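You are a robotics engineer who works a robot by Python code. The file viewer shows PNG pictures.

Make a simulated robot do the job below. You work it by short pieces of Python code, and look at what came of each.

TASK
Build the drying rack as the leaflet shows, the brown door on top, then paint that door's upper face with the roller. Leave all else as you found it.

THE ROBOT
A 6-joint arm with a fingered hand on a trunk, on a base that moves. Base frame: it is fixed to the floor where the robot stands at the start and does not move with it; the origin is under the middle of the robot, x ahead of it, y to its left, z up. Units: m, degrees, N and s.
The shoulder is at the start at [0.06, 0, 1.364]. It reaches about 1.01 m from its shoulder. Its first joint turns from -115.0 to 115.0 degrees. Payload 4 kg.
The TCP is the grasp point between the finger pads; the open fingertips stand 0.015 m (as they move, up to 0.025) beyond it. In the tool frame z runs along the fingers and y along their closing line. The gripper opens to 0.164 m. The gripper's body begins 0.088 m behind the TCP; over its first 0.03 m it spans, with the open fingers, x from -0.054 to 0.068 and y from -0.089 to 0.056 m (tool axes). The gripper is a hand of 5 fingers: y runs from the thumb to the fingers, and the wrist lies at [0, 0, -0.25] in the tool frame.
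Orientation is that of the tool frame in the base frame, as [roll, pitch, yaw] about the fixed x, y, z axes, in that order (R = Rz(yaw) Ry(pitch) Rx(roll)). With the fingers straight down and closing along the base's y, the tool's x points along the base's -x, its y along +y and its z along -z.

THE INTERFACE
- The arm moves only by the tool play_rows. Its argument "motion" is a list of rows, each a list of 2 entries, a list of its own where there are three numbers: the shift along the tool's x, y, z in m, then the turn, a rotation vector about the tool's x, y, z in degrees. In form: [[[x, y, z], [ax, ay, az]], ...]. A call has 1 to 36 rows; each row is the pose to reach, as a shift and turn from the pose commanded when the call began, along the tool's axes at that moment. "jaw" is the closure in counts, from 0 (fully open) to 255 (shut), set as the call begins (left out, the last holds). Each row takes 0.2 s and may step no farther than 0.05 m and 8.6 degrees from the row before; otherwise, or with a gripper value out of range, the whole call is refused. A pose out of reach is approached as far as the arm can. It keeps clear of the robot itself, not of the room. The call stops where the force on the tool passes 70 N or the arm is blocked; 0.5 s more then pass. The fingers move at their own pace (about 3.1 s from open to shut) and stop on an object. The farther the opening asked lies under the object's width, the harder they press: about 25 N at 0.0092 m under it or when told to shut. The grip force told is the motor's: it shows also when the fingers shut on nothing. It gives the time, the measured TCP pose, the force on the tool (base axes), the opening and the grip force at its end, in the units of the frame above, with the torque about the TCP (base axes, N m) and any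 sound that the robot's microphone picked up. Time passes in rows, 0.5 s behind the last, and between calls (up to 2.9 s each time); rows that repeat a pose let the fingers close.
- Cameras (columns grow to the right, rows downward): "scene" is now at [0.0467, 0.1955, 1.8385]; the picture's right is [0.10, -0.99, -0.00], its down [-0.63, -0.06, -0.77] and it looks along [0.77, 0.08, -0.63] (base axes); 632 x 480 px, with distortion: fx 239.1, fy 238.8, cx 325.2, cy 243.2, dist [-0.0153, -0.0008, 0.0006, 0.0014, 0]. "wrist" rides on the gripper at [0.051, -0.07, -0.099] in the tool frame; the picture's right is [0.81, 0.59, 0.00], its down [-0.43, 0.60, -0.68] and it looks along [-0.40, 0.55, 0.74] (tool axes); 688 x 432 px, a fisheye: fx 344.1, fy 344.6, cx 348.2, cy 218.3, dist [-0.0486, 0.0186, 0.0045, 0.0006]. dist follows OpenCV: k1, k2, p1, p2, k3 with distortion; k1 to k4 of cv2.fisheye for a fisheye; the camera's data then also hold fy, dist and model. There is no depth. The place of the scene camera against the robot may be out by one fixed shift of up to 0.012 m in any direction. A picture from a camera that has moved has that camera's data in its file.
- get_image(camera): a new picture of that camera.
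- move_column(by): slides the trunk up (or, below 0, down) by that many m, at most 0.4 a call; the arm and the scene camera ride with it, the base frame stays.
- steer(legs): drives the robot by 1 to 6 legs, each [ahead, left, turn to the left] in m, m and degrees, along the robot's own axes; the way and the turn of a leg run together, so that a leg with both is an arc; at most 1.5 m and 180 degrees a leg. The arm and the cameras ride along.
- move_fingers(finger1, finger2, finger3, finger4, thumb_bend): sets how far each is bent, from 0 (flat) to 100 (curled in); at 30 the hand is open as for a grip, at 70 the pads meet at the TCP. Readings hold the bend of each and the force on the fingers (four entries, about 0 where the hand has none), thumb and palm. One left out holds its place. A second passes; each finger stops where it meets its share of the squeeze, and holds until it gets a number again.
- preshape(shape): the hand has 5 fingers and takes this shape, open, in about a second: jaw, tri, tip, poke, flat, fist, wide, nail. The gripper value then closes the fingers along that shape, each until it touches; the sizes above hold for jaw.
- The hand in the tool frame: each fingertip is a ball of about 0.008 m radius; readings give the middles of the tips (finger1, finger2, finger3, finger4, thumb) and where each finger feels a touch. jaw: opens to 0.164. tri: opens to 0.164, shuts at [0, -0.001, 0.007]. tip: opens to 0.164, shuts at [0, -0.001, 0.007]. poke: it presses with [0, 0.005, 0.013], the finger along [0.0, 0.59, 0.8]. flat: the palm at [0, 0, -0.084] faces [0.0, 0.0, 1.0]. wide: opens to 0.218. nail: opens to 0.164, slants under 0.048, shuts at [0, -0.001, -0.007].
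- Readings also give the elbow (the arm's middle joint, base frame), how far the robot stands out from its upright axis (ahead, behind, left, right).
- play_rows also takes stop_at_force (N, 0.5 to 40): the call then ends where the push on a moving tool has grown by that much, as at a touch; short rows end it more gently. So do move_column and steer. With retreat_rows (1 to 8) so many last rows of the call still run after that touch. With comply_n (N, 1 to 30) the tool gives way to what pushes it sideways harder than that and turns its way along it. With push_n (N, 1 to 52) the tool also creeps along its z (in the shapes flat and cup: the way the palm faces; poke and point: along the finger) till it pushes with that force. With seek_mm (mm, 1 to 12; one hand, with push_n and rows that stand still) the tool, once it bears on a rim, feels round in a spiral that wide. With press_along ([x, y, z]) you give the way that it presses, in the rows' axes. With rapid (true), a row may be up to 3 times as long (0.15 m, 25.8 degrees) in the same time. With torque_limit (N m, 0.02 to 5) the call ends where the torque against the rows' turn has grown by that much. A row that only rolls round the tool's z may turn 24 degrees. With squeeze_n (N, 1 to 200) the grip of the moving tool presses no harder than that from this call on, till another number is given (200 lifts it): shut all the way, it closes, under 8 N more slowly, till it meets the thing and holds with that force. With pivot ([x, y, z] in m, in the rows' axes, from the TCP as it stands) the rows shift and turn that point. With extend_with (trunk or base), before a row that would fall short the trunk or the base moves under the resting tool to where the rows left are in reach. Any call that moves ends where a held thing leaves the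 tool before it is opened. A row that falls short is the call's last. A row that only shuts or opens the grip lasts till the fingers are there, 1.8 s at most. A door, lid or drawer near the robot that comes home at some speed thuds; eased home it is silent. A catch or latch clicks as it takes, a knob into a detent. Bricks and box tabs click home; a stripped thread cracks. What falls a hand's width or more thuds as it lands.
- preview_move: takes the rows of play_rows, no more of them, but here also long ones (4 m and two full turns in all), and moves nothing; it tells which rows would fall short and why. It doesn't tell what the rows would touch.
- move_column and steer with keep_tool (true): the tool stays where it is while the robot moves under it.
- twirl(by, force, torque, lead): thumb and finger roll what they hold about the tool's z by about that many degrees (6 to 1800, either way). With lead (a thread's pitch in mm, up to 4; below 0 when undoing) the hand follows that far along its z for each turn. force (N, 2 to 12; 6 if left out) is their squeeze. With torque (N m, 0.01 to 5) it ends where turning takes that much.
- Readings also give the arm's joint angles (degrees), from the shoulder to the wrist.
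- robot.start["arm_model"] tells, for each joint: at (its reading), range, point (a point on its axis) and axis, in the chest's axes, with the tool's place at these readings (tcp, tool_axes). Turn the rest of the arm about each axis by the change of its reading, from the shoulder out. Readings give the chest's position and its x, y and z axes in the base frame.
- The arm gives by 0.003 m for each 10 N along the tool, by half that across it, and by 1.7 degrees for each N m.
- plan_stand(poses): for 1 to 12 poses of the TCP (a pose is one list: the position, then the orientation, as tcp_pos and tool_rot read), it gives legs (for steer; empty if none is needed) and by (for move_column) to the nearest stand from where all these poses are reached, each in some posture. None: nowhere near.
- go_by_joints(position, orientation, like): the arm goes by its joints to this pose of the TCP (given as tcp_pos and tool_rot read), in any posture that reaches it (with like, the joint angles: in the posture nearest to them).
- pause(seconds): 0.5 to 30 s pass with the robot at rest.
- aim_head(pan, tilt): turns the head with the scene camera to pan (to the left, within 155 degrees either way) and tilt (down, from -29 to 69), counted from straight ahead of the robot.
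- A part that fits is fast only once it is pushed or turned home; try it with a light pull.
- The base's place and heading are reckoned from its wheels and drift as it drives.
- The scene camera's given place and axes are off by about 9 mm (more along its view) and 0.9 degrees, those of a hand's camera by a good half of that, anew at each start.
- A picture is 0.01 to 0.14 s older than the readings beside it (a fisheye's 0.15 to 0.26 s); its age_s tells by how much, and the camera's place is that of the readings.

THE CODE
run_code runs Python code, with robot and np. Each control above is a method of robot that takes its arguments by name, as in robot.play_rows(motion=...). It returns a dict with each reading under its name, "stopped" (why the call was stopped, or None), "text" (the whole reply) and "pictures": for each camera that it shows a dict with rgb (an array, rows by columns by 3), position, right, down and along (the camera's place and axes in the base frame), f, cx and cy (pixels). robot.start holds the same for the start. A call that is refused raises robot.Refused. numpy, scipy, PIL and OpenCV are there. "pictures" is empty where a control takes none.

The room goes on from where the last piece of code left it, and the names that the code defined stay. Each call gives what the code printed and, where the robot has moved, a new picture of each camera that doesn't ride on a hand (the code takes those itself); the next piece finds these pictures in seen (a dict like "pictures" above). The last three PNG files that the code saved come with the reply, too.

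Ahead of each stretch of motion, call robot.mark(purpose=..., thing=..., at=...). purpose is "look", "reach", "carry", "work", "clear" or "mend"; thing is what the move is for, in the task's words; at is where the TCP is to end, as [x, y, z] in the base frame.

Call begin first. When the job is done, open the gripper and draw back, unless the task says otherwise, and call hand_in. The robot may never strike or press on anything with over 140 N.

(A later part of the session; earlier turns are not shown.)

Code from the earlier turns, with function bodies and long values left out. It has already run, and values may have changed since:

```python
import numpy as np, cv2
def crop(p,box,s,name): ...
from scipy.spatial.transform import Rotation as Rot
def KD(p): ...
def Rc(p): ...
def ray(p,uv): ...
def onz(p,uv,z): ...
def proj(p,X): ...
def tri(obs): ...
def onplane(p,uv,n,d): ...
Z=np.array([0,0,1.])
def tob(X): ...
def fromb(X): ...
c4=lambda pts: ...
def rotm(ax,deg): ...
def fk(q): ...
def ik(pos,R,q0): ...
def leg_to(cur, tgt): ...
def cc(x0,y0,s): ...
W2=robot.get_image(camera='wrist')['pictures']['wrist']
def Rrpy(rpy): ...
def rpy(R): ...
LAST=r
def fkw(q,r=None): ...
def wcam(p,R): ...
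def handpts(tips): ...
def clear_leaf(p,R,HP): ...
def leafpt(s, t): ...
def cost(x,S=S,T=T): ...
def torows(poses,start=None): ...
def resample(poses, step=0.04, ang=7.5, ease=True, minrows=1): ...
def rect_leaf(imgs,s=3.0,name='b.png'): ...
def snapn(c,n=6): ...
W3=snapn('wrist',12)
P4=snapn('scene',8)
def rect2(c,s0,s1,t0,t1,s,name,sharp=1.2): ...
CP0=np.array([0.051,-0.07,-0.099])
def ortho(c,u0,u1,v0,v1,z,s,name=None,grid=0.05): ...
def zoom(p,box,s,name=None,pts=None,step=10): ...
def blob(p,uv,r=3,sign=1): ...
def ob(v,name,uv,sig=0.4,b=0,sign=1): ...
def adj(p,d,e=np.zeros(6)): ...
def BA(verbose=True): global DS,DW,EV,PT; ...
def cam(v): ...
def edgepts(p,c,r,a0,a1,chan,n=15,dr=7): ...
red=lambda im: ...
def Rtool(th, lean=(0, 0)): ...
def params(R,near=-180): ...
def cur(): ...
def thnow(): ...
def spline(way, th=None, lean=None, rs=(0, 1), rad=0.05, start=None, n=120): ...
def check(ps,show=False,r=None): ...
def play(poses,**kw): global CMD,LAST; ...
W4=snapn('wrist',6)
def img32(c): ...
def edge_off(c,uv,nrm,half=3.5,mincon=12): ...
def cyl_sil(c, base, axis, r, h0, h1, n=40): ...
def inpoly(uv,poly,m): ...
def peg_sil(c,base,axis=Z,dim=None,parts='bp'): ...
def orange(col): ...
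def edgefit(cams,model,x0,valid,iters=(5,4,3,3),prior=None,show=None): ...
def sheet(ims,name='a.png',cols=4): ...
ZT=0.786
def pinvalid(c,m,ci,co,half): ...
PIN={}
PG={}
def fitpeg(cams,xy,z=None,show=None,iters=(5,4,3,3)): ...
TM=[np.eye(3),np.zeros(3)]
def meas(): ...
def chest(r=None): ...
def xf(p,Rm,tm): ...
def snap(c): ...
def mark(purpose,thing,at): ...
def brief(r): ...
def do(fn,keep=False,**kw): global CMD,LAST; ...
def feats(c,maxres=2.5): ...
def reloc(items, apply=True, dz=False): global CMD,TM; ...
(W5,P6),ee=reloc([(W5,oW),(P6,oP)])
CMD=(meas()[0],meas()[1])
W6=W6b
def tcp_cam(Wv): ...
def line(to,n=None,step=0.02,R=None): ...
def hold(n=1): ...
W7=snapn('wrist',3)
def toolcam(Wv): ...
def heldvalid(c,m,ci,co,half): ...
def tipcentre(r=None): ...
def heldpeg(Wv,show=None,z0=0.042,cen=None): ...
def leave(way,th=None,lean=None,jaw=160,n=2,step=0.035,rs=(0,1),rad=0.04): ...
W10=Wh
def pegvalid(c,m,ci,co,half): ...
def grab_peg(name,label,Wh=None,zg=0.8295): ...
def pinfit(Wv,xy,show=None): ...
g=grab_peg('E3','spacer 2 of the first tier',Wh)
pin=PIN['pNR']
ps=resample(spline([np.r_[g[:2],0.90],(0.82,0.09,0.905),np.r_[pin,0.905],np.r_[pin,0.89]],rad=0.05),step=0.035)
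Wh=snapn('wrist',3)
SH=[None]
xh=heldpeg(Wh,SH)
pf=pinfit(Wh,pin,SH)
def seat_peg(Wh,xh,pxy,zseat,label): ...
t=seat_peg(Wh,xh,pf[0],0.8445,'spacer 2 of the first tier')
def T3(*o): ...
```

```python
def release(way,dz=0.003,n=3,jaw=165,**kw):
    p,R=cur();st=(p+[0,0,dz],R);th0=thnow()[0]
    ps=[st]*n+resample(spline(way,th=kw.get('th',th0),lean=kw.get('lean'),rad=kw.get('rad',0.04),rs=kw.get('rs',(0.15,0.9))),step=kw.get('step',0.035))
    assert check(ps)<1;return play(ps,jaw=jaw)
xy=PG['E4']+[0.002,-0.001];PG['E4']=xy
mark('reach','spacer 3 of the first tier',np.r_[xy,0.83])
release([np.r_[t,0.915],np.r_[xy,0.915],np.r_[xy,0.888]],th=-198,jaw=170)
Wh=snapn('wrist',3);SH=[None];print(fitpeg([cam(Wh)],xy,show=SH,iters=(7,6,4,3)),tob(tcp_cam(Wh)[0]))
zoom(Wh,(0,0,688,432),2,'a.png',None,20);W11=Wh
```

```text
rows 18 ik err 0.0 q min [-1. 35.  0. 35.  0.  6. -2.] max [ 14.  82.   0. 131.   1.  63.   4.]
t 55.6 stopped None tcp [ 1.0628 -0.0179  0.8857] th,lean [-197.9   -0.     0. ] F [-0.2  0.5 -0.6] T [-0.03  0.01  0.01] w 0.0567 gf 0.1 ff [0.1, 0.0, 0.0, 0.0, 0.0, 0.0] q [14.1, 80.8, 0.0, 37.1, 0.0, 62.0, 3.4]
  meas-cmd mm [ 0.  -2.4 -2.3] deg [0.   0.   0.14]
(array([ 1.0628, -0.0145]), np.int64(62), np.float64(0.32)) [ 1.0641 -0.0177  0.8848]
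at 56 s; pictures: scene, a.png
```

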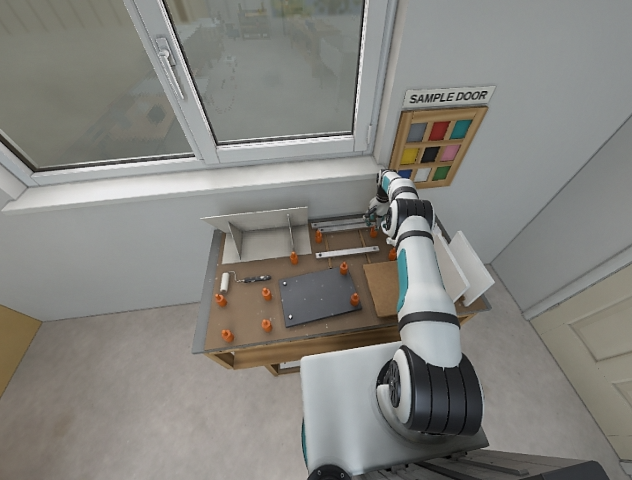

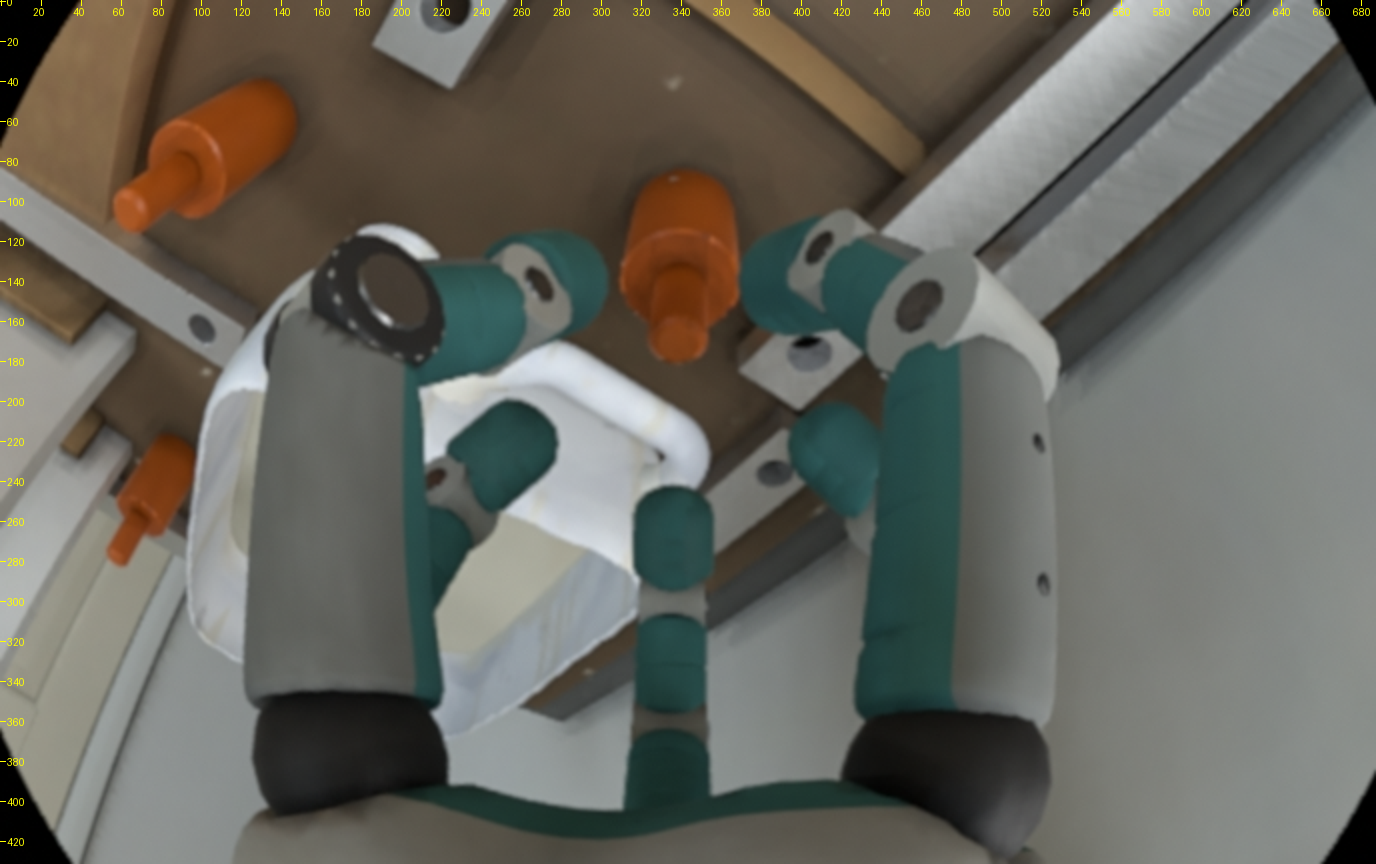

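```python
def grab_peg(name,label,Wh=None,zg=0.8295,jaw=178):
    Wh=Wh or snapn('wrist',3);pc,Rc_=tcp_cam(Wh)
    xy,n_,rms=fitpeg([cam(Wh)],PG[name],iters=(8,6,4,3));print('peg',xy,n_,rms)
    assert n_>25 and rms<0.6 and np.linalg.norm(xy-PG[name])<0.008
    d=xy-tob(pc+Rc_@np.array([0,0.0008,0]))[:2]
    g=np.r_[tob(CMD[0])[:2]+d,zg];mark('reach',label,g)
    ps=resample(spline([np.r_[g[:2],zg+0.035],g]),step=0.018);assert check(ps)<1
    play(ps,jaw=jaw)
    assert np.linalg.norm(LAST['force'])<4
    play(hold(1),jaw=255)
    assert 0.025<LAST['grip_width']<0.031 and min(LAST['finger forces'][:5])>12
    return g
g=grab_peg('E4','spacer 3 of the first tier',Wh,zg=0.8305,jaw=184)
pin=PIN['pFL']+[0,0.001]
mark('carry','spacer 3 of the first tier',np.r_[pin,0.845])
ps=resample(spline([np.r_[g[:2],0.92],np.r_[pin,0.92],np.r_[pin,0.89]],rad=0.05,th=-190,rs=(0.2,0.8)),step=0.04);assert check(ps)<1;play(ps)
Wh=snapn('wrist',3);SH=[None];xh=heldpeg(Wh,SH);pf=pinfit(Wh,pin,SH);print(pf,tob(tcp_cam(Wh)[0]))
SH.append(zoom(Wh,(140,0,540,300),1.3,None,None,40));sheet(SH)
```

```text
peg [ 1.0628 -0.0145] 62 0.32
rows 5 ik err 0.0 q min [14. 82.  0. 27.  0. 62.  4.] max [14. 90.  0. 36.  0. 62.  4.]
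t 57.8 stopped None tcp [ 1.0604 -0.0122  0.8292] th,lean [-197.9    0.1   -0. ] F [ 0.1 -0.7  0.2] T [-0.   -0.02 -0.02] w 0.0459 gf 0.1 ff [0.0, 0.1, 0.0, 0.0, 0.0, 0.1] q [13.8, 89.3, 0.0, 29.3, 0.0, 61.2, 3.7]
  meas-cmd mm [-0.3 -0.2 -1.3] deg [-0.03 -0.1   0.14]
t 59.1 stopped None tcp [ 1.0601 -0.0121  0.8288] th,lean [-197.9    0.1   -0. ] F [-0.5 -0.1  0.1] T [ 0.   -0.01  0.01] w 0.0279 gf 24.8 ff [13.1, 13.6, 12.4, 14.0, 12.4, 0.0] q [13.8, 89.3, 0.0, 29.2, 0.0, 61.3, 3.7]
  > mean force: [0.04, 0.18, 0.24]
  > touch: [[0.0135, -0.0053, 0.0058], [0.0089, 0.012, 0.0066], [-0.0097, 0.0135, 0.0057], [-0.0165, -0.0057, 0.0067], [-0.0008, -0.0158, 0.0055]]
  meas-cmd mm [-0.5 -0.1 -1.7] deg [-0.03 -0.1   0.14]
rows 17 ik err 0.0 q min [-30.  49.   0.  32.  -0.  33.   4.] max [14. 86.  0. 95.  0. 62. 39.]
t 63.5 stopped None tcp [0.8425 0.4368 0.89  ] th,lean [-190.    -0.    -0.2] F [ 0.  -0.1 -0.4] T [-0.01 -0.02 -0.02] w 0.0281 gf 25.0 ff [20.6, 21.9, 22.8, 24.6, 22.9, 0.0] q [-29.4, 52.6, 0.0, 94.2, -0.1, 33.1, 39.0]
  > touch: [[0.0139, -0.0056, 0.0055], [0.0093, 0.0125, 0.0058], [-0.0101, 0.0135, 0.0068], [-0.0155, -0.0053, 0.0063], [-0.0005, -0.0152, 0.0048]]
  meas-cmd mm [ 0.8 -0.7  0. ] deg [-0.2   0.03  0.04]
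held base [-0.9574  1.0266 40.2324] tilt deg [ 0.0458 -0.7996] centre at tips [-0.9301  0.5488] by tips [-1.5452  0.3988] dr 0.66 50 0.25
(array([0.8431, 0.4377]), np.int64(44), np.float64(0.3887512180830385)) [0.8427 0.4368 0.8883]
at 64 s; pictures: scene, a.png
```

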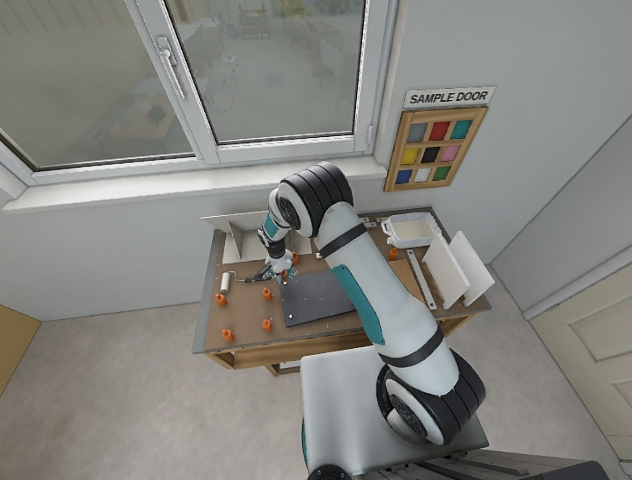

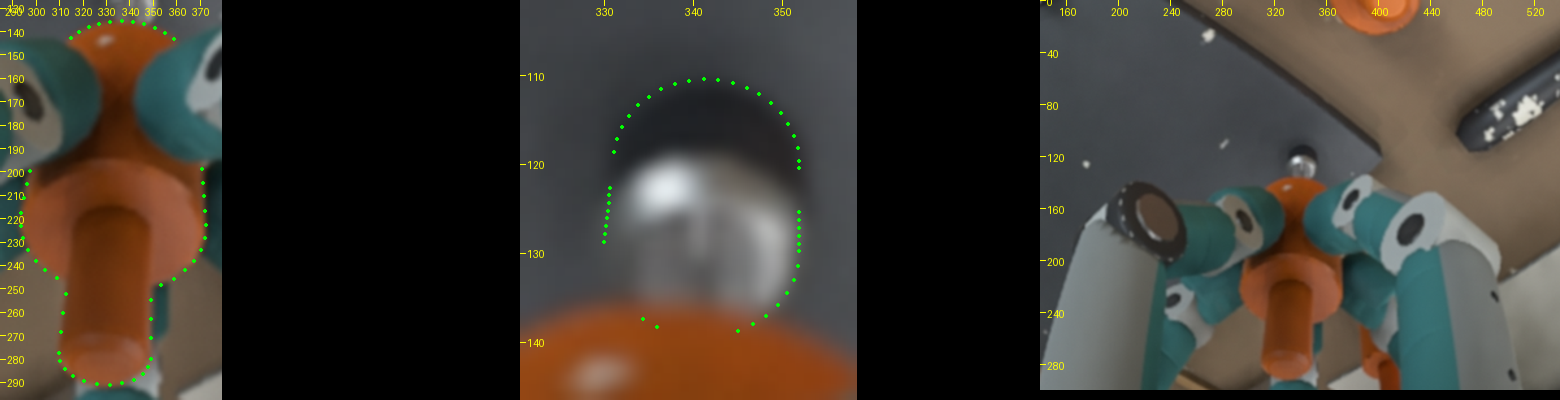

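```python
t=seat_peg(Wh,xh,pf[0],0.8445,'spacer 3 of the first tier')
PIN['pFL']=np.array([0.8423,0.437])
P7=snapn('scene',4);W12=snapn('wrist',2)
sheet([zoom(P6,(190,195,330,275),5.5),zoom(W4,(380,130,688,432),2.1,None,None,20),zoom(W3,(330,0,500,120),4.5),zoom(W12,(340,160,688,432),2.2,None,None,20)],cols=2)
```

```text
shift [-0.3322  2.0209]
t 66.4 stopped None tcp [0.8411 0.4396 0.8457] th,lean [-190.     0.1   -0.2] F [-3.4  1.5 12.2] T [-0.04  0.01 -0.02] w 0.0286 gf 25.0 ff [22.6, 22.2, 24.5, 26.8, 26.5, 0.1] q [-29.7, 58.6, 0.0, 91.1, -0.2, 30.3, 39.3]
  > touch: [[0.0146, -0.0047, 0.0065], [0.0089, 0.0125, 0.0056], [-0.0103, 0.0128, 0.0052], [-0.0163, -0.0068, 0.0063], [-0.0011, -0.0156, 0.0049]]
  meas-cmd mm [-0.2  0.1  4.2] deg [-0.21 -0.06  0.04]
at 66 s; pictures: scene, a.png
```

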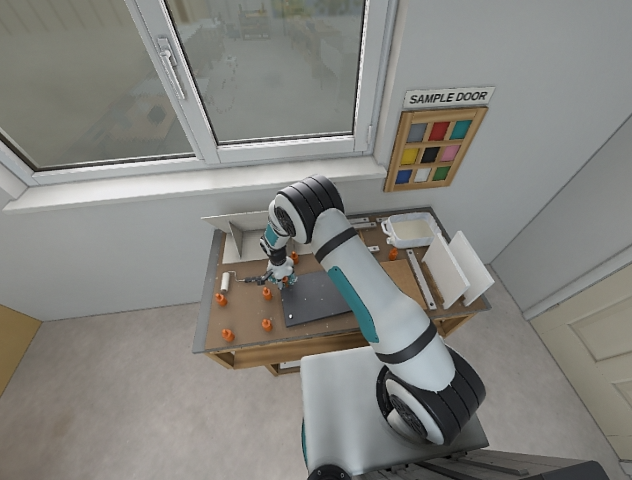

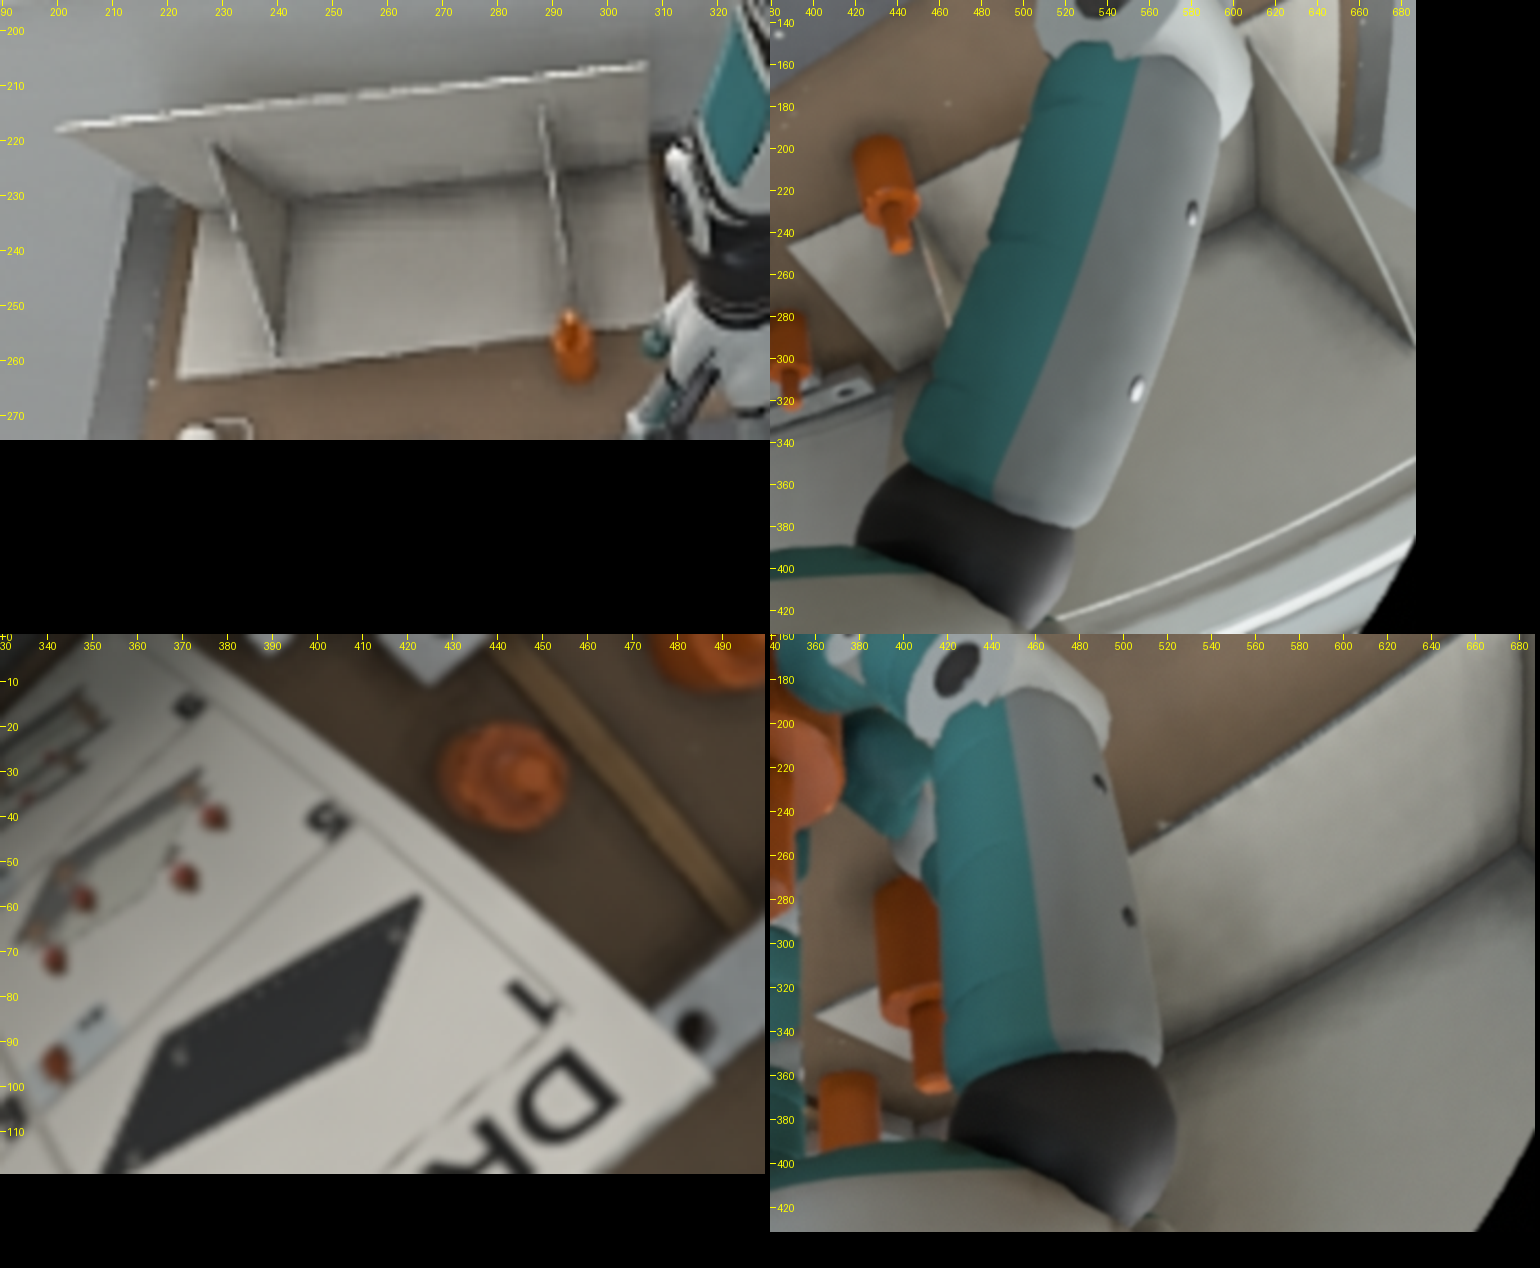

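```python
print('top right',T3(('W3',(488,98)),('P6',(307.3,206.2)),('P3',(335.5,208.6))))
print('top left',T3(('P6',(200,218)),('P3',(241.5,219))))
print('base fr',T3(('W4',(387.7,247.5)),('P3',(335.3,250.3)),(W12,(359.5,333))))
print('base br',T3(('W4',(440,307)),(W10,(645,142)),(W6,(568,168))))
print('brace foot',T3(('W4',(608,148)),('P6',(240.3,259.5))),'top',T3(('W5',(634,408)),('P6',(288,213.5))))
tc=toolcam(W7)
for lab,pts in (('open',[((158,130),0.011),((178,51),0.008),((175,378),0)]),('0.063',[((187,141),0.011),((260,132),0.008),((175,378),0)]),('0.027',[((230,172),0.011),((298,170),0.008),((172,370),0)])):
    print(lab,[onplane(tc,[uv],np.array([1.,0,0]),x)[0].round(4) for uv,x in pts])
```

```text
top right (array([1.0384, 0.3051, 1.0522]), [(0.2, -0.4), (-0.2, -0.2), (0.1, 0.1)])
top left (array([1.0383, 0.7191, 1.0538]), [(0.0, -0.2), (-0.0, 0.2)])
base fr (array([1.0011, 0.3049, 0.7859]), [(0.8, -0.1), (0.2, 0.1), (0.2, 0.4)])
base br (array([1.1907, 0.3027, 0.7869]), [(0.4, 0.2), (0.4, -0.2), (-1.3, -0.4)])
brace foot (array([1.0026, 0.6351, 0.7995]), [(-0.0, 0.0), (0.0, 0.0)]) top (array([1.0711, 0.3874, 0.9907]), [(-0.6, 0.4), (-0.1, 0.0)])
open [array([ 0.011 , -0.0725, -0.0471]), array([ 0.008 , -0.085 , -0.0134]), array([ 0.    , -0.0447, -0.0847])]
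0.063 [array([ 0.011 , -0.0659, -0.043 ]), array([ 0.008 , -0.0487, -0.0113]), array([ 0.    , -0.0447, -0.0847])]
0.027 [array([ 0.011 , -0.0531, -0.0403]), array([ 0.008 , -0.0303, -0.0104]), array([ 0.    , -0.0457, -0.0835])]
at 66 s; pictures: none, as the robot has not moved
```

```python
FT=np.array([[0.008,0.047,-0.039,0.021,-0.010,0.006],[0.0195,0.053,-0.040,0.030,-0.010,0.006],[0.039,0.066,-0.043,0.049,-0.011,0.006],[0.09,0.0725,-0.047,0.085,-0.013,0.007],[0.1187,0.087,-0.06,0.107,-0.028,-0.011]])
FA=np.radians([-18,54,126,198,-90])
def hand(w,shape='jaw'):
    P=[]
    for i,a_ in enumerate(FA):
        rt=w/2+0.008
        if shape=='tri' and i in (0,3): rt=0.1187
        elif shape=='tri' and i in (1,2): rt=min(0.09,rt/0.81)
        f=[np.interp(rt,FT[:,0],FT[:,k]) for k in range(1,6)];e=np.array([np.cos(a_),np.sin(a_),0])
        J=[(0.045,-0.085,0.013),(f[0],f[1],0.012),(f[2],f[3],0.0095),(rt,f[4],0.0088)]
        for k in range(3):
            for s in np.linspace(0,1,4)[:(4 if k==2 else 3)]:
                j=np.array(J[k])*(1-s)+np.array(J[k+1])*s;P.append(np.r_[e*j[0]+[0,0,j[1]],j[2],i])
        P.append(np.r_[e*0.036+[0,0,-0.103],0.021,5]);P.append(np.r_[e*0.026+[0,0,-0.122],0.021,5])
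    P.append(np.r_[CP0+[0.002,-0.003,-0.012],0.02,6]);P.append(np.r_[CP0*[0.7,0.7,0]+[0,0,-0.14],0.014,6])
    for z in (-0.15,-0.17,-0.19,-0.21): P.append([0,0,z,0.045,7])
    P.append([0,0,-0.25,0.062,8])
    return np.array(P)
def box(c,h,R=np.eye(3)):
    c=np.array(c,float);h=np.array(h,float)
    def f(X):
        q=np.abs((X-c)@R)-h;return np.linalg.norm(np.maximum(q,0),axis=1)+np.minimum(q.max(1),0)
    return f
def aabb(u0,u1,v0,v1,z0,z1): return box([(u0+u1)/2,(v0+v1)/2,(z0+z1)/2],[(u1-u0)/2,(v1-v0)/2,(z1-z0)/2])
def cyl(xy,r,z0,z1):
    def f(X):
        q=np.c_[np.linalg.norm(X[:,:2]-xy,axis=1)-r,np.abs(X[:,2]-(z0+z1)/2)-(z1-z0)/2];return np.linalg.norm(np.maximum(q,0),axis=1)+np.minimum(q.max(1),0)
    return f
def pegobs(xy,z=None):
    z=ZT if z is None else z;a_=cyl(np.array(xy),0.0157,z,z+0.045);b_=cyl(np.array(xy),0.0065,z,z+0.073);return lambda X:np.minimum(a_(X),b_(X))
Ry=lambda d:Rot.from_euler('y',d,degrees=True).as_matrix();Rz=lambda d:Rot.from_euler('z',d,degrees=True).as_matrix();Rx=lambda d:Rot.from_euler('x',d,degrees=True).as_matrix()
def brace(v):
    def f(X):
        nrm=np.array([-0.2,0.07])/np.hypot(0.2,0.07);d=(X[:,[0,2]]-[1.001,0.79])@nrm
        d=np.maximum(d,X[:,2]-0.995);d=np.maximum(d,(X[:,[0,2]]-[1.19,0.787])@np.array([0.867,0.498]))
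        return np.hypot(np.maximum(d,0),np.maximum(np.abs(X[:,1]-v)-0.002,0))
    return f
ENV={'bench':aabb(0.61,1.21,-0.39,0.79,0.7,ZT),'wall':aabb(1.215,1.4,-1,2,0,1.10),'sill':aabb(1.16,1.4,-0.06,1.6,1.06,1.105),'window':aabb(1.27,1.4,-0.06,1.6,1.0,2.2),'wallR':aabb(1.19,1.4,-1,-0.05,0.95,2.2),
 'leaf':box([1.1145,0.512,0.9195],[0.003,0.208,0.154],Ry(-29.9)),'leafbase':aabb(1.0,1.19,0.304,0.72,ZT,0.79),'br1':brace(0.387),'br2':brace(0.636),
 'tray':aabb(0.952,1.125,-0.325,-0.09,ZT,0.862),'trayhandle':aabb(1.02,1.115,-0.09,-0.057,0.808,0.832),'spout':aabb(0.972,1.012,-0.09,-0.058,0.797,0.84),
 'brown':aabb(0.638,0.878,-0.11,0.0905,0.80,0.818),'white1':aabb(0.635,0.875,-0.205,-0.187,ZT,0.995),'white2':aabb(0.635,0.875,-0.295,-0.275,ZT,0.995),
 'rail1':aabb(0.952,0.983,-0.011,0.289,0.79,0.8065),'rail2':aabb(1.106,1.137,-0.041,0.259,0.79,0.8065),'rail3':aabb(1.144,1.175,-0.013,0.286,0.79,0.8065),'rail5':aabb(1.137,1.167,-0.356,-0.056,ZT,0.80),
 'roller':aabb(0.84,0.94,0.49,0.72,ZT,0.818)}
for k in ('E1','F','A','B','C','D','G'): ENV[k]=pegobs(PG[k])
for k in PIN: ENV['on'+k]=pegobs(PIN[k],0.802)
def clearance(p,R,H,skip=(),detail=False):
    X=tob(H[:,:3]@R.T+p);out={}
    for k,f in ENV.items():
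        if k in skip: continue
        d=f(X)-H[:,3];out[k]=(d.min(),int(H[d.argmin(),4]))
    o=sorted(out.items(),key=lambda kv:kv[1][0])
    return [(k,round(float(v[0]),4),v[1]) for k,v in o[:4]] if detail else o[0][1][0]
def pathclear(ps,H,skip=()):
    c=[clearance(p,R,H,skip) for p,R in ps];i=int(np.argmin(c));print('clearance',i,clearance(*ps[i],H,skip,True));return min(c)
H=hand(0.05);xy=np.array([1.0735,0.2615])
for lean in ((0,0),(0,10),(5,12),(0,15),(8,15)):
    print(lean,[(th,round(min(clearance(fromb(np.r_[xy,z]),Rtool(th,lean),H,('E1','bench','rail2','rail3')) for z in (0.827,0.85,0.885,0.91)),3)) for th in (-215,-200,-180,-165,-150)])
```

```text
(0, 0) [(-215, np.float64(-0.017)), (-200, np.float64(-0.017)), (-180, np.float64(-0.013)), (-165, np.float64(-0.013)), (-150, np.float64(-0.015))]
(0, 10) [(-215, np.float64(-0.019)), (-200, np.float64(-0.009)), (-180, np.float64(0.001)), (-165, np.float64(-0.008)), (-150, np.float64(-0.013))]
(5, 12) [(-215, np.float64(-0.014)), (-200, np.float64(-0.005)), (-180, np.float64(0.004)), (-165, np.float64(-0.007)), (-150, np.float64(-0.012))]
(0, 15) [(-215, np.float64(-0.022)), (-200, np.float64(-0.009)), (-180, np.float64(0.005)), (-165, np.float64(-0.004)), (-150, np.float64(-0.012))]
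(8, 15) [(-215, np.float64(-0.013)), (-200, np.float64(-0.003)), (-180, np.float64(0.007)), (-165, np.float64(-0.004)), (-150, np.float64(-0.01))]
at 66 s; pictures: none, as the robot has not moved
```

```python
for lean in ((0,12),(5,12),(8,12),(0,15),(8,15)):
    o=[]
    for th in (-200,-190,-180,-170):
        R=Rtool(th,lean);o.append((th,round(float(min(clearance(fromb(np.r_[xy,0.827])-R[:,2]*s,R,H,('E1','bench','rail2','rail3')) for s in (0,0.02,0.04,0.06,0.08))),3)))
    print(lean,o)
R=Rtool(-180,(6,13))
for s in (0,0.03,0.06,0.09): print(clearance(fromb(np.r_[xy,0.827])-R[:,2]*s,R,H,('bench',),True))
```

```text
(0, 12) [(-200, 0.001), (-190, 0.009), (-180, 0.007), (-170, 0.001)]
(5, 12) [(-200, 0.01), (-190, 0.014), (-180, 0.008), (-170, 0.004)]
(8, 12) [(-200, 0.015), (-190, 0.015), (-180, 0.009), (-170, 0.005)]
(0, 15) [(-200, 0.005), (-190, 0.012), (-180, 0.009), (-170, 0.004)]
(8, 15) [(-200, 0.018), (-190, 0.017), (-180, 0.011), (-170, 0.008)]
[('rail2', 0.0053, 2), ('E1', 0.0053, 4), ('leaf', 0.0092, 1), ('leafbase', 0.0298, 0)]
[('leaf', 0.0118, 1), ('E1', 0.0121, 0), ('rail2', 0.0342, 2), ('sill', 0.0535, 8)]
[('leaf', 0.0189, 1), ('E1', 0.0223, 0), ('sill', 0.0587, 8), ('rail2', 0.0633, 2)]
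[('leaf', 0.0267, 0), ('E1', 0.0483, 0), ('sill', 0.0657, 5), ('br1', 0.0858, 0)]
at 66 s; pictures: none, as the robot has not moved
```

```python
PG['E1']=xy.copy();thE,lnE=-195,(8,12);RE=Rtool(thE,lnE);zE=tob(RE[:,2])
gE=np.r_[xy,0.8225]-0.006*zE
mark('reach','spacer 4 of the first tier',gE)
p,R=cur()
ps=[(p+[0,0,0.003],R)]*3+resample(spline([np.r_[t,0.92],(0.93,0.26,0.93),gE-0.10*zE,gE-0.06*zE],th=thE,lean=lnE,rs=(0.2,0.8),rad=0.05),step=0.035)
assert check(ps)<1;assert pathclear(ps[5:],hand(0.056),('onpFL',))>0.008
play(ps,jaw=172)
Wh=snapn('wrist',3);SH=[None];print(fitpeg([cam(Wh)],xy,show=SH,iters=(7,6,4,3)),tob(tcp_cam(Wh)[0]))
zoom(Wh,(0,0,688,432),1.6,'a.png',peg_sil(cam(Wh),fromb(np.r_[xy,ZT]))[0],20);W13=Wh
```

```text
rows 17 ik err 0.0 q min [-29.  48.   0.  60.   0.  30.   2.] max [-2. 70.  0. 98. 20. 43. 39.]
clearance 10 [('leaf', 0.0206, 0), ('E1', 0.0342, 0), ('br1', 0.0739, 0), ('sill', 0.0742, 7)]
t 70.2 stopped None tcp [1.0647 0.2463 0.8866] th,lean [-195.     7.9   12. ] F [ 1.   0.2 -0.6] T [-0.01 -0.05 -0.01] w 0.0543 gf 0.0 ff [0.0, 0.1, 0.1, 0.0, 0.0, 0.1] q [-2.8, 69.0, 0.0, 61.7, 17.5, 42.0, 5.2]
  meas-cmd mm [ 0.3 -1.5  0.2] deg [-0.02  0.12  0.01]
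(array([1.0724, 0.2614]), np.int64(51), np.float64(0.1)) [1.0648 0.2441 0.8831]
at 70 s; pictures: scene, a.png
```

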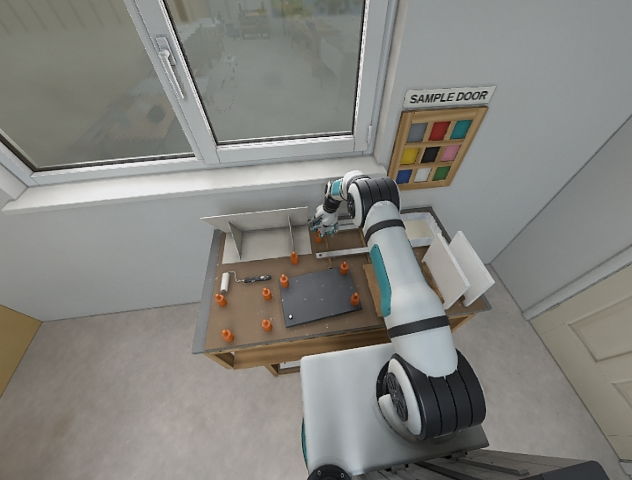

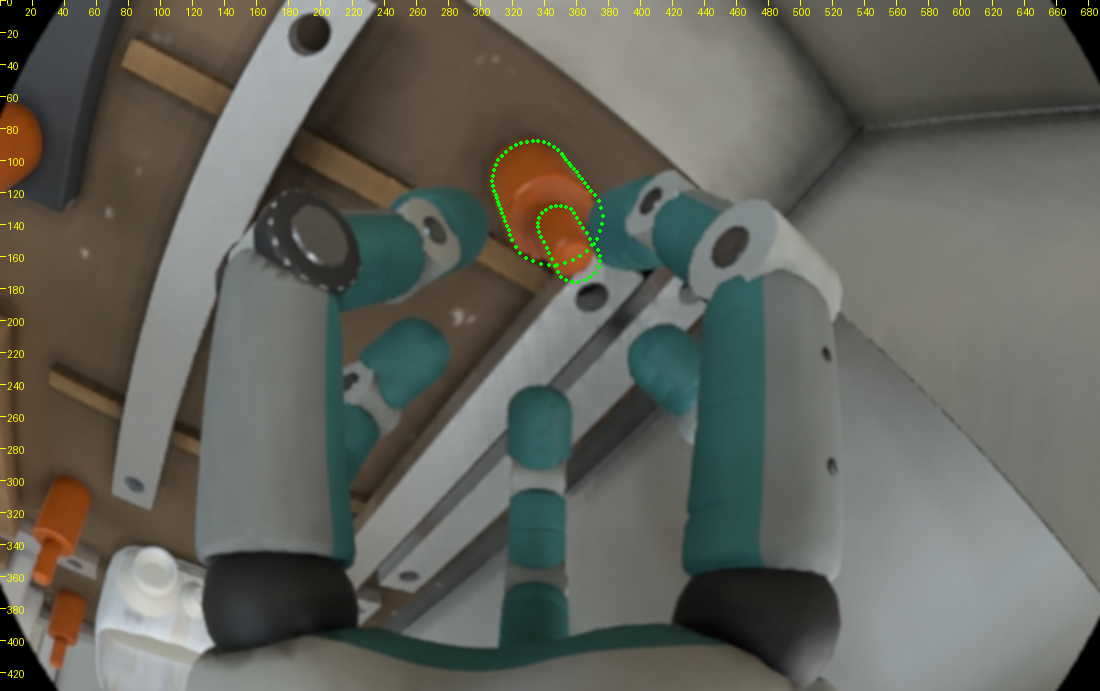

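```python
pc,Rc_=tcp_cam(Wh)
d=np.array([1.0724,0.2614])-tob(pc+Rc_@np.array([0,0.0008,0.006]))[:2]
g=np.r_[tob(CMD[0])[:2]+d,gE[2]];print(g,gE)
ps=resample(spline([g-0.03*zE,g]),step=0.018);assert check(ps)<1
play(ps,jaw=178)
assert np.linalg.norm(LAST['force'])<4
play(hold(1),jaw=255)
def heldpeg(Wv,show=None,z0=0.042,cen=None,ax0=(0,0)):
    cen=tipcentre()[:2] if cen is None else cen;ax0=np.array(ax0,float)
    def ax(x): a_=np.array([x[3],x[4],-1]);return a_/np.linalg.norm(a_)
    def dim(x): return np.array([0.015+x[5],0.045,0.006+x[5],0.073])
    x,n_,rms=edgefit([toolcam(Wv)],lambda c,x:peg_sil(c,np.array(x[:3]),ax(x),dim(x)),np.r_[cen-ax0*(z0-0.006),z0,ax0,0.0007],heldvalid,iters=(9,7,5,4,3),prior=lambda x:np.r_[(x[3:5]-ax0)/0.2,(x[:2]+x[3:5]*(x[2]-0.006)-cen)/0.0008,(x[2]-z0)/0.003,(x[5]-0.0007)/0.0002],show=show)
    print('held base',x[:3]*1000,'tilt deg',np.degrees(np.arctan(x[3:5])),'centre at tips',(x[:2]+x[3:5]*(x[2]-0.006))*1000,'by tips',cen*1000,'dr',round(x[5]*1000,2),n_,round(rms,2));return x
up=RE.T@Z;ax0=up[:2]/-up[2];print(np.degrees(np.arctan(ax0)))
Wh=snapn('wrist',3);SH=[None];xh=heldpeg(Wh,SH,z0=0.041,ax0=ax0);SH.append(zoom(Wh,(140,40,540,340),1.5,None,None,40));sheet(SH)
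```

```text
[1.0704 0.2641 0.8283] [1.0727 0.2603 0.8283]
rows 5 ik err 0.0 q min [-4. 71.  0. 52. 18. 41.  5.] max [-3. 79.  0. 60. 18. 42.  6.]
t 71.6 stopped None tcp [1.0701 0.2633 0.8287] th,lean [-195.     7.9   12. ] F [0.4 0.5 0. ] T [ 0.03 -0.01  0.  ] w 0.0511 gf 0.1 ff [0.1, 0.0, 0.1, 0.0, 0.0, 0.1] q [-4.2, 77.9, 0.0, 53.6, 17.6, 40.9, 6.3]
  meas-cmd mm [-0.3 -0.8  0.4] deg [-0.02  0.12  0.01]
t 73.1 stopped None tcp [1.0703 0.2626 0.8271] th,lean [-195.     7.9   12. ] F [-0.3 -0.3  0.3] T [-0.02 -0.02 -0.01] w 0.0299 gf 24.9 ff [18.8, 18.9, 18.3, 18.4, 17.8, 0.0] q [-4.2, 78.0, 0.0, 53.5, 17.6, 40.9, 6.4]
  > mean force: [-0.28, 0.1, 0.29]
  > touch: [[0.0144, -0.0051, 0.0043], [0.0098, 0.0117, 0.0049], [-0.01, 0.0132, 0.0058], [-0.0172, -0.0061, 0.0062], [-0.0007, -0.0161, 0.0062]]
  meas-cmd mm [-0.1 -1.5 -1.2] deg [-0.02  0.12  0.01]
[13.691   4.7111]
held base [-8.317  -1.1733 39.4604] tilt deg [12.8118  3.9426] centre at tips [-0.7078  1.1328] by tips [-1.5425 -0.3574] dr 0.72 44 0.16
at 73 s; pictures: scene, a.png
```

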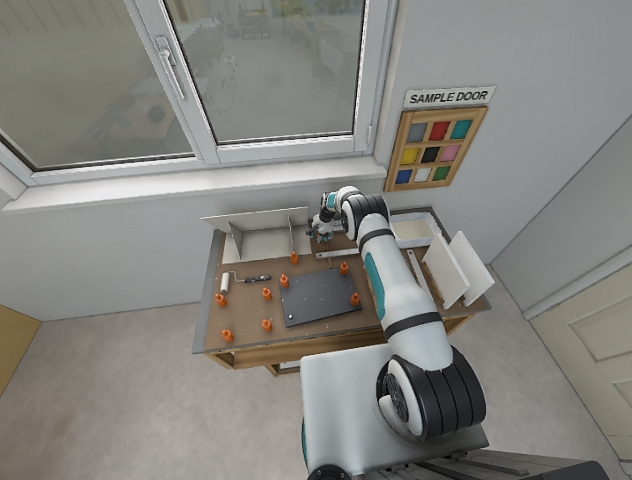

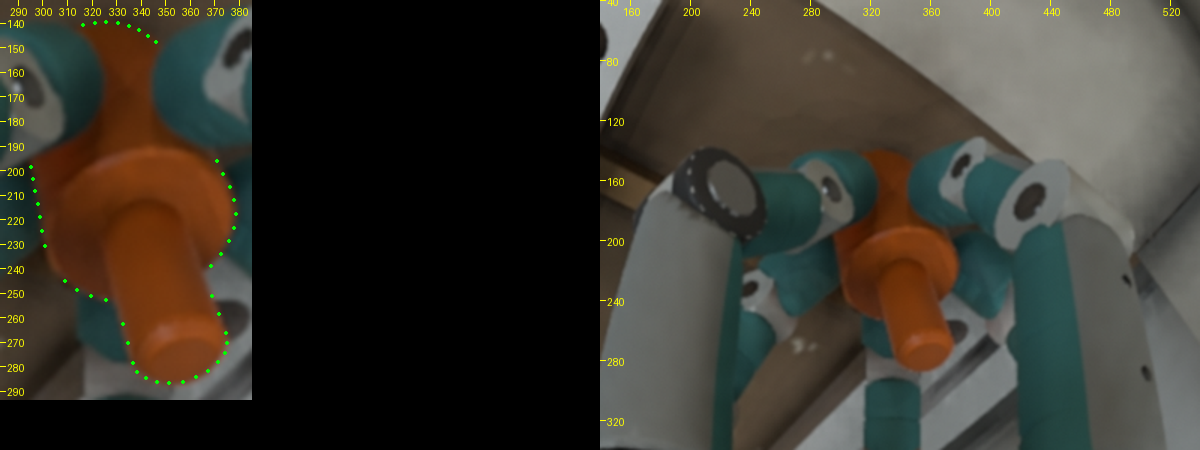

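```python
del ENV['E1']
pin=PIN['pFL']+PIN['pNR']-PIN['pFR'];PIN['pNL']=pin.copy()
off=tob(RE@xh[:3]);print(off)
hv=np.r_[pin-off[:2],0.892]
mark('carry','spacer 4 of the first tier',np.r_[hv[:2],0.845])
ps=resample(spline([g-0.09*zE,(0.80,0.31,0.925),np.r_[hv[:2],0.92],hv],rad=0.05),step=0.04);assert check(ps)<1;pathclear(ps[1:],hand(0.03));play(ps)
Wh=snapn('wrist',3);SH=[None];xh=heldpeg(Wh,SH,z0=0.04,ax0=xh[3:5]);pf=pinfit(Wh,pin,SH);print(pf,tob(tcp_cam(Wh)[0]))
print('axis',np.degrees(tob(RE@np.r_[xh[3:5],-1])[:2]))
SH.append(zoom(Wh,(140,0,540,300),1.3,None,None,40));sheet(SH)
```

```text
[ 0.0023  0.0007 -0.0403]
rows 15 ik err 0.0 q min [-34.  35.   0.  56.  18.   6. -69.] max [ -3.  75.   0. 131. 119.  41.   6.]
clearance 0 [('leaf', 0.0228, 5), ('rail2', 0.0675, 2), ('sill', 0.0738, 8), ('br1', 0.0746, 0)]
t 76.7 stopped None tcp [0.6907 0.4202 0.8901] th,lean [-195.     7.9   12. ] F [-0.7 -0.8  0.2] T [-0.01 -0.01 -0.01] w 0.0305 gf 25.5 ff [20.4, 21.0, 22.8, 21.6, 22.6, 0.1] q [-34.1, 39.0, 0.0, 130.6, 118.6, 6.3, -69.4]
  > touch: [[0.0134, -0.0044, 0.004], [0.0089, 0.0131, 0.0047], [-0.0097, 0.0127, 0.0054], [-0.0164, -0.0057, 0.0073], [-0.001, -0.0155, 0.0046]]
  meas-cmd mm [ 0.1 -1.  -1.9] deg [-0.02  0.12  0.01]
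held base [-6.1502 -1.0733 37.9702] tilt deg [9.292  2.7244] centre at tips [-0.9194  0.448 ] by tips [-1.8868 -0.0201] dr 0.7 49 0.21
(array([0.6906, 0.422 ]), np.int64(23), np.float64(0.28067972488727333)) [0.6914 0.42   0.8891]
axis [-3.0264 -3.7801]
at 77 s; pictures: scene, a.png
```

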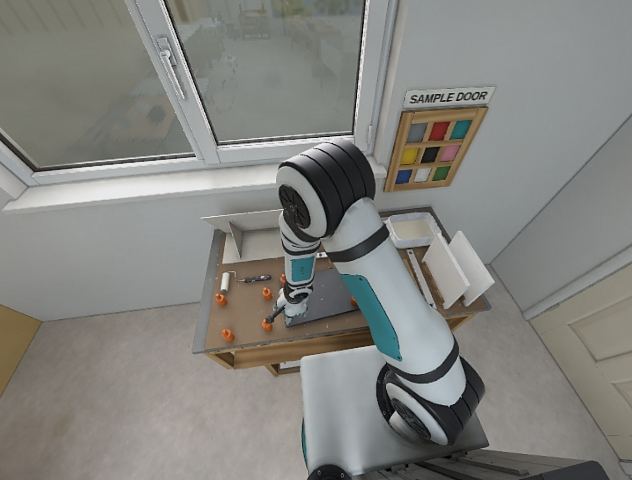

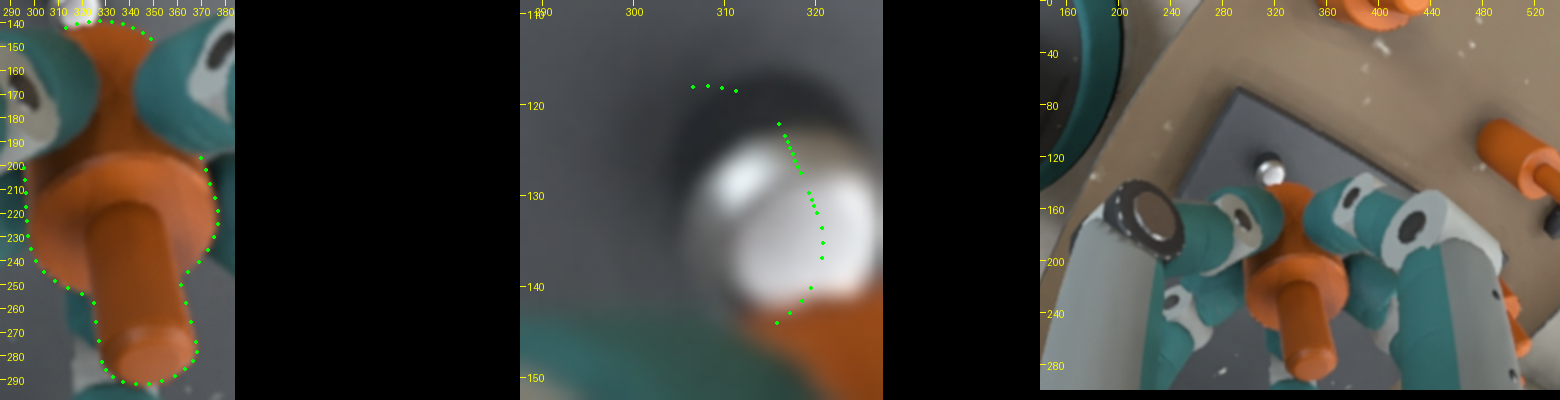

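```python
Wh=snapn('wrist',3);SH=[None];xh=heldpeg(Wh,SH,z0=0.038,ax0=xh[3:5])
x0=tob(onz(cam(Wh),[(317,134)],0.8145)[0])[:2];print(x0)
pf=edgefit([cam(Wh)],lambda c,x:cyl_sil(c,fromb([x[0],x[1],0.802]),Z,0.0063,0,0.0135),x0,lambda c,m,ci,co,h:pinvalid(c,m,ci,co,h)&(orange(co)<0.08),iters=(3,2.5,2.5),show=SH);print(pf,tob(tcp_cam(Wh)[0]))
print('axis',np.degrees(tob(RE@np.r_[xh[3:5],-1])[:2]));sheet(SH)
```

```text
held base [-6.0734 -1.1513 37.8019] tilt deg [9.3372 2.6345] centre at tips [-0.8444  0.312 ] by tips [-1.8868 -0.0201] dr 0.69 49 0.17
[0.6936 0.425 ]
(array([0.6934, 0.4253]), np.int64(41), np.float64(0.39132021834623887)) [0.6914 0.42   0.8891]
axis [-3.1018 -3.7124]
at 77 s; pictures: a.png
```

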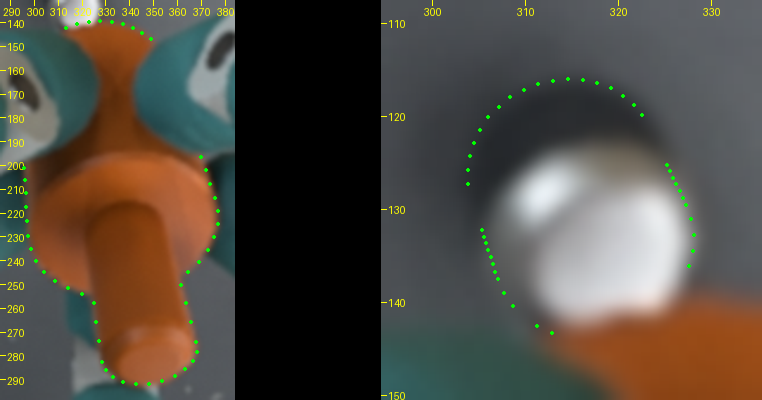

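```python
def pinfit(Wv,xy,show=None):
    return edgefit([cam(Wv)],lambda c,x:cyl_sil(c,fromb([x[0],x[1],0.802]),Z,0.0063,0,0.0135),np.r_[xy],lambda c,m,ci,co,h:pinvalid(c,m,ci,co,h)&(orange(co)<0.08),iters=(4,3,2.5,2.5),show=show)
pc,Rc_=tcp_cam(Wh);err=tob(pc)[:2]-tob(CMD[0])[:2]
Rn=Rtool(-195,(4.4,7.6));tgt=np.r_[pf[0]-err-tob(Rn@xh[:3])[:2],0.886]
ps=line(tgt,n=2,R=Rn);check(ps);play(ps)
Wh=snapn('wrist',3);SH=[None];xh=heldpeg(Wh,SH,z0=0.038,ax0=xh[3:5]);pf2=pinfit(Wh,pf[0],SH);print(pf2,tob(tcp_cam(Wh)[0]))
print('axis',np.degrees(tob(Rn@np.r_[xh[3:5],-1])[:2]));sheet(SH)
```

```text
rows 2 ik err 0.0 q min [-36.  40.   0. 126.  35.   5. -26.] max [-35.  41.   0. 128.  76.   7.  16.]
t 77.5 stopped None tcp [0.6914 0.422  0.8902] th,lean [-195.2    7.1   10.7] F [ 0.5 -0.4 -1.1] T [ 0.01 -0.06 -0.03] w 0.0305 gf 24.8 ff [20.9, 21.2, 22.5, 22.3, 23.2, 0.0] q [-34.6, 39.4, 0.0, 129.4, 99.7, 5.0, -49.8]
  > touch: [[0.0142, -0.0042, 0.0052], [0.0096, 0.0123, 0.0054], [-0.01, 0.0134, 0.006], [-0.016, -0.0058, 0.0062], [-0.0012, -0.0156, 0.0052]]
  > out of reach, approached as far as the arm can: row 2 (row 2: the arm can't take that pose from this posture; short by 0.006 m and 4.0 degrees)
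  meas-cmd mm [-1.  -5.   4.2] deg [ 3.15 -2.66 -0.25]
held base [-6.2143 -0.8425 37.9526] tilt deg [9.4001 2.3951] centre at tips [-0.9245  0.4939] by tips [-1.7218  0.1939] dr 0.7 49 0.2
(array([0.6936, 0.4261]), np.int64(38), np.float64(0.425989606099181)) [0.6918 0.423  0.8879]
axis [0.3296 0.8724]
at 77 s; pictures: scene, a.png
```

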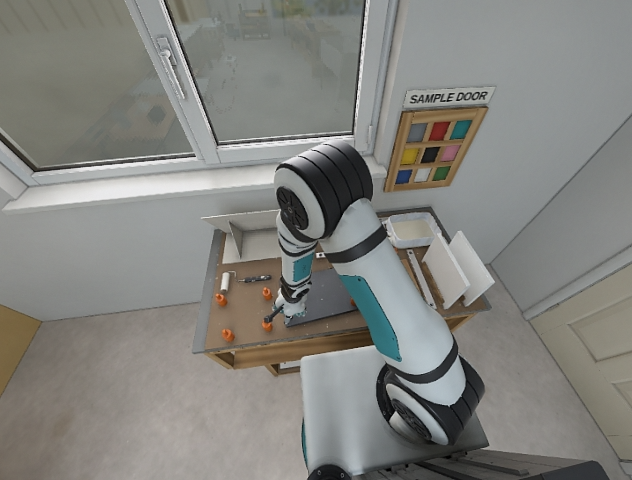

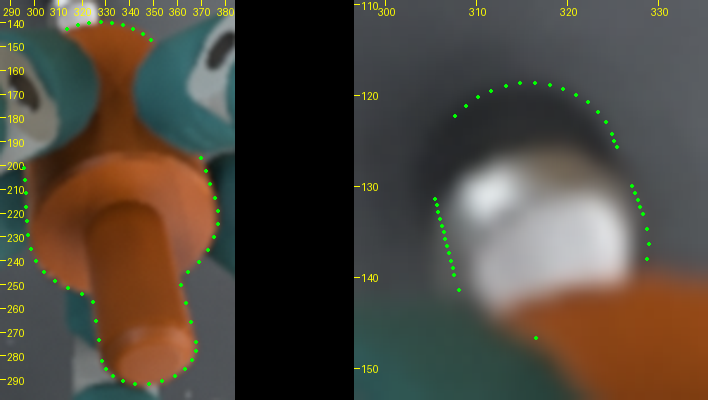

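```python
import re
def cmd_from_preview():
    rr=robot.preview_move(motion=[[[0,0,0],[0,0,0]]]);m=re.search(r'\(base frame\): (\[\[.*\]\])',rr['text']);return np.array(eval(m.group(1)))@TM[0].T+TM[1],rr
tp,rr=cmd_from_preview();print(rr['text'],list(rr.keys()))
tips=np.array(LAST['fingertips'])
print('vs meas',(tob(tp-(tips@meas()[1].T+meas()[0]))*1000).round(1))
print('vs cmd',(tob(tp-(tips@CMD[1].T+CMD[0]))*1000).round(1))
Wh=snapn('wrist',3);pc,Rc_=tcp_cam(Wh);print(tob(pc),params(Rc_))
```

```text
every row is in reach
fingertips at the last pose, as now bent (base frame): [[0.802, 0.155, 0.887], [0.816, 0.137, 0.887], [0.803, 0.117, 0.881], [0.779, 0.125, 0.878], [0.78, 0.149, 0.883]] ['stopped', 'text', 'every row is in reach', 'fingertips at the last pose, as now bent (base frame)', 'pictures']
vs meas [[-0.5  0.4 -1.7]
 [-0.1 -0.  -1.6]
 [ 0.2  0.7 -1.6]
 [-0.4  0.5 -1.3]
 [-1.  -0.8 -1.5]]
vs cmd [[-1.3 -4.5  3.6]
 [-1.  -5.   3.9]
 [-0.5 -4.   2.3]
 [-1.  -3.9  1.4]
 [-1.8 -5.4  2.2]]
[0.6918 0.423  0.8879] (np.float64(-195.2067762214246), array([ 6.9044, 10.7757]))
at 77 s; pictures: scene
```

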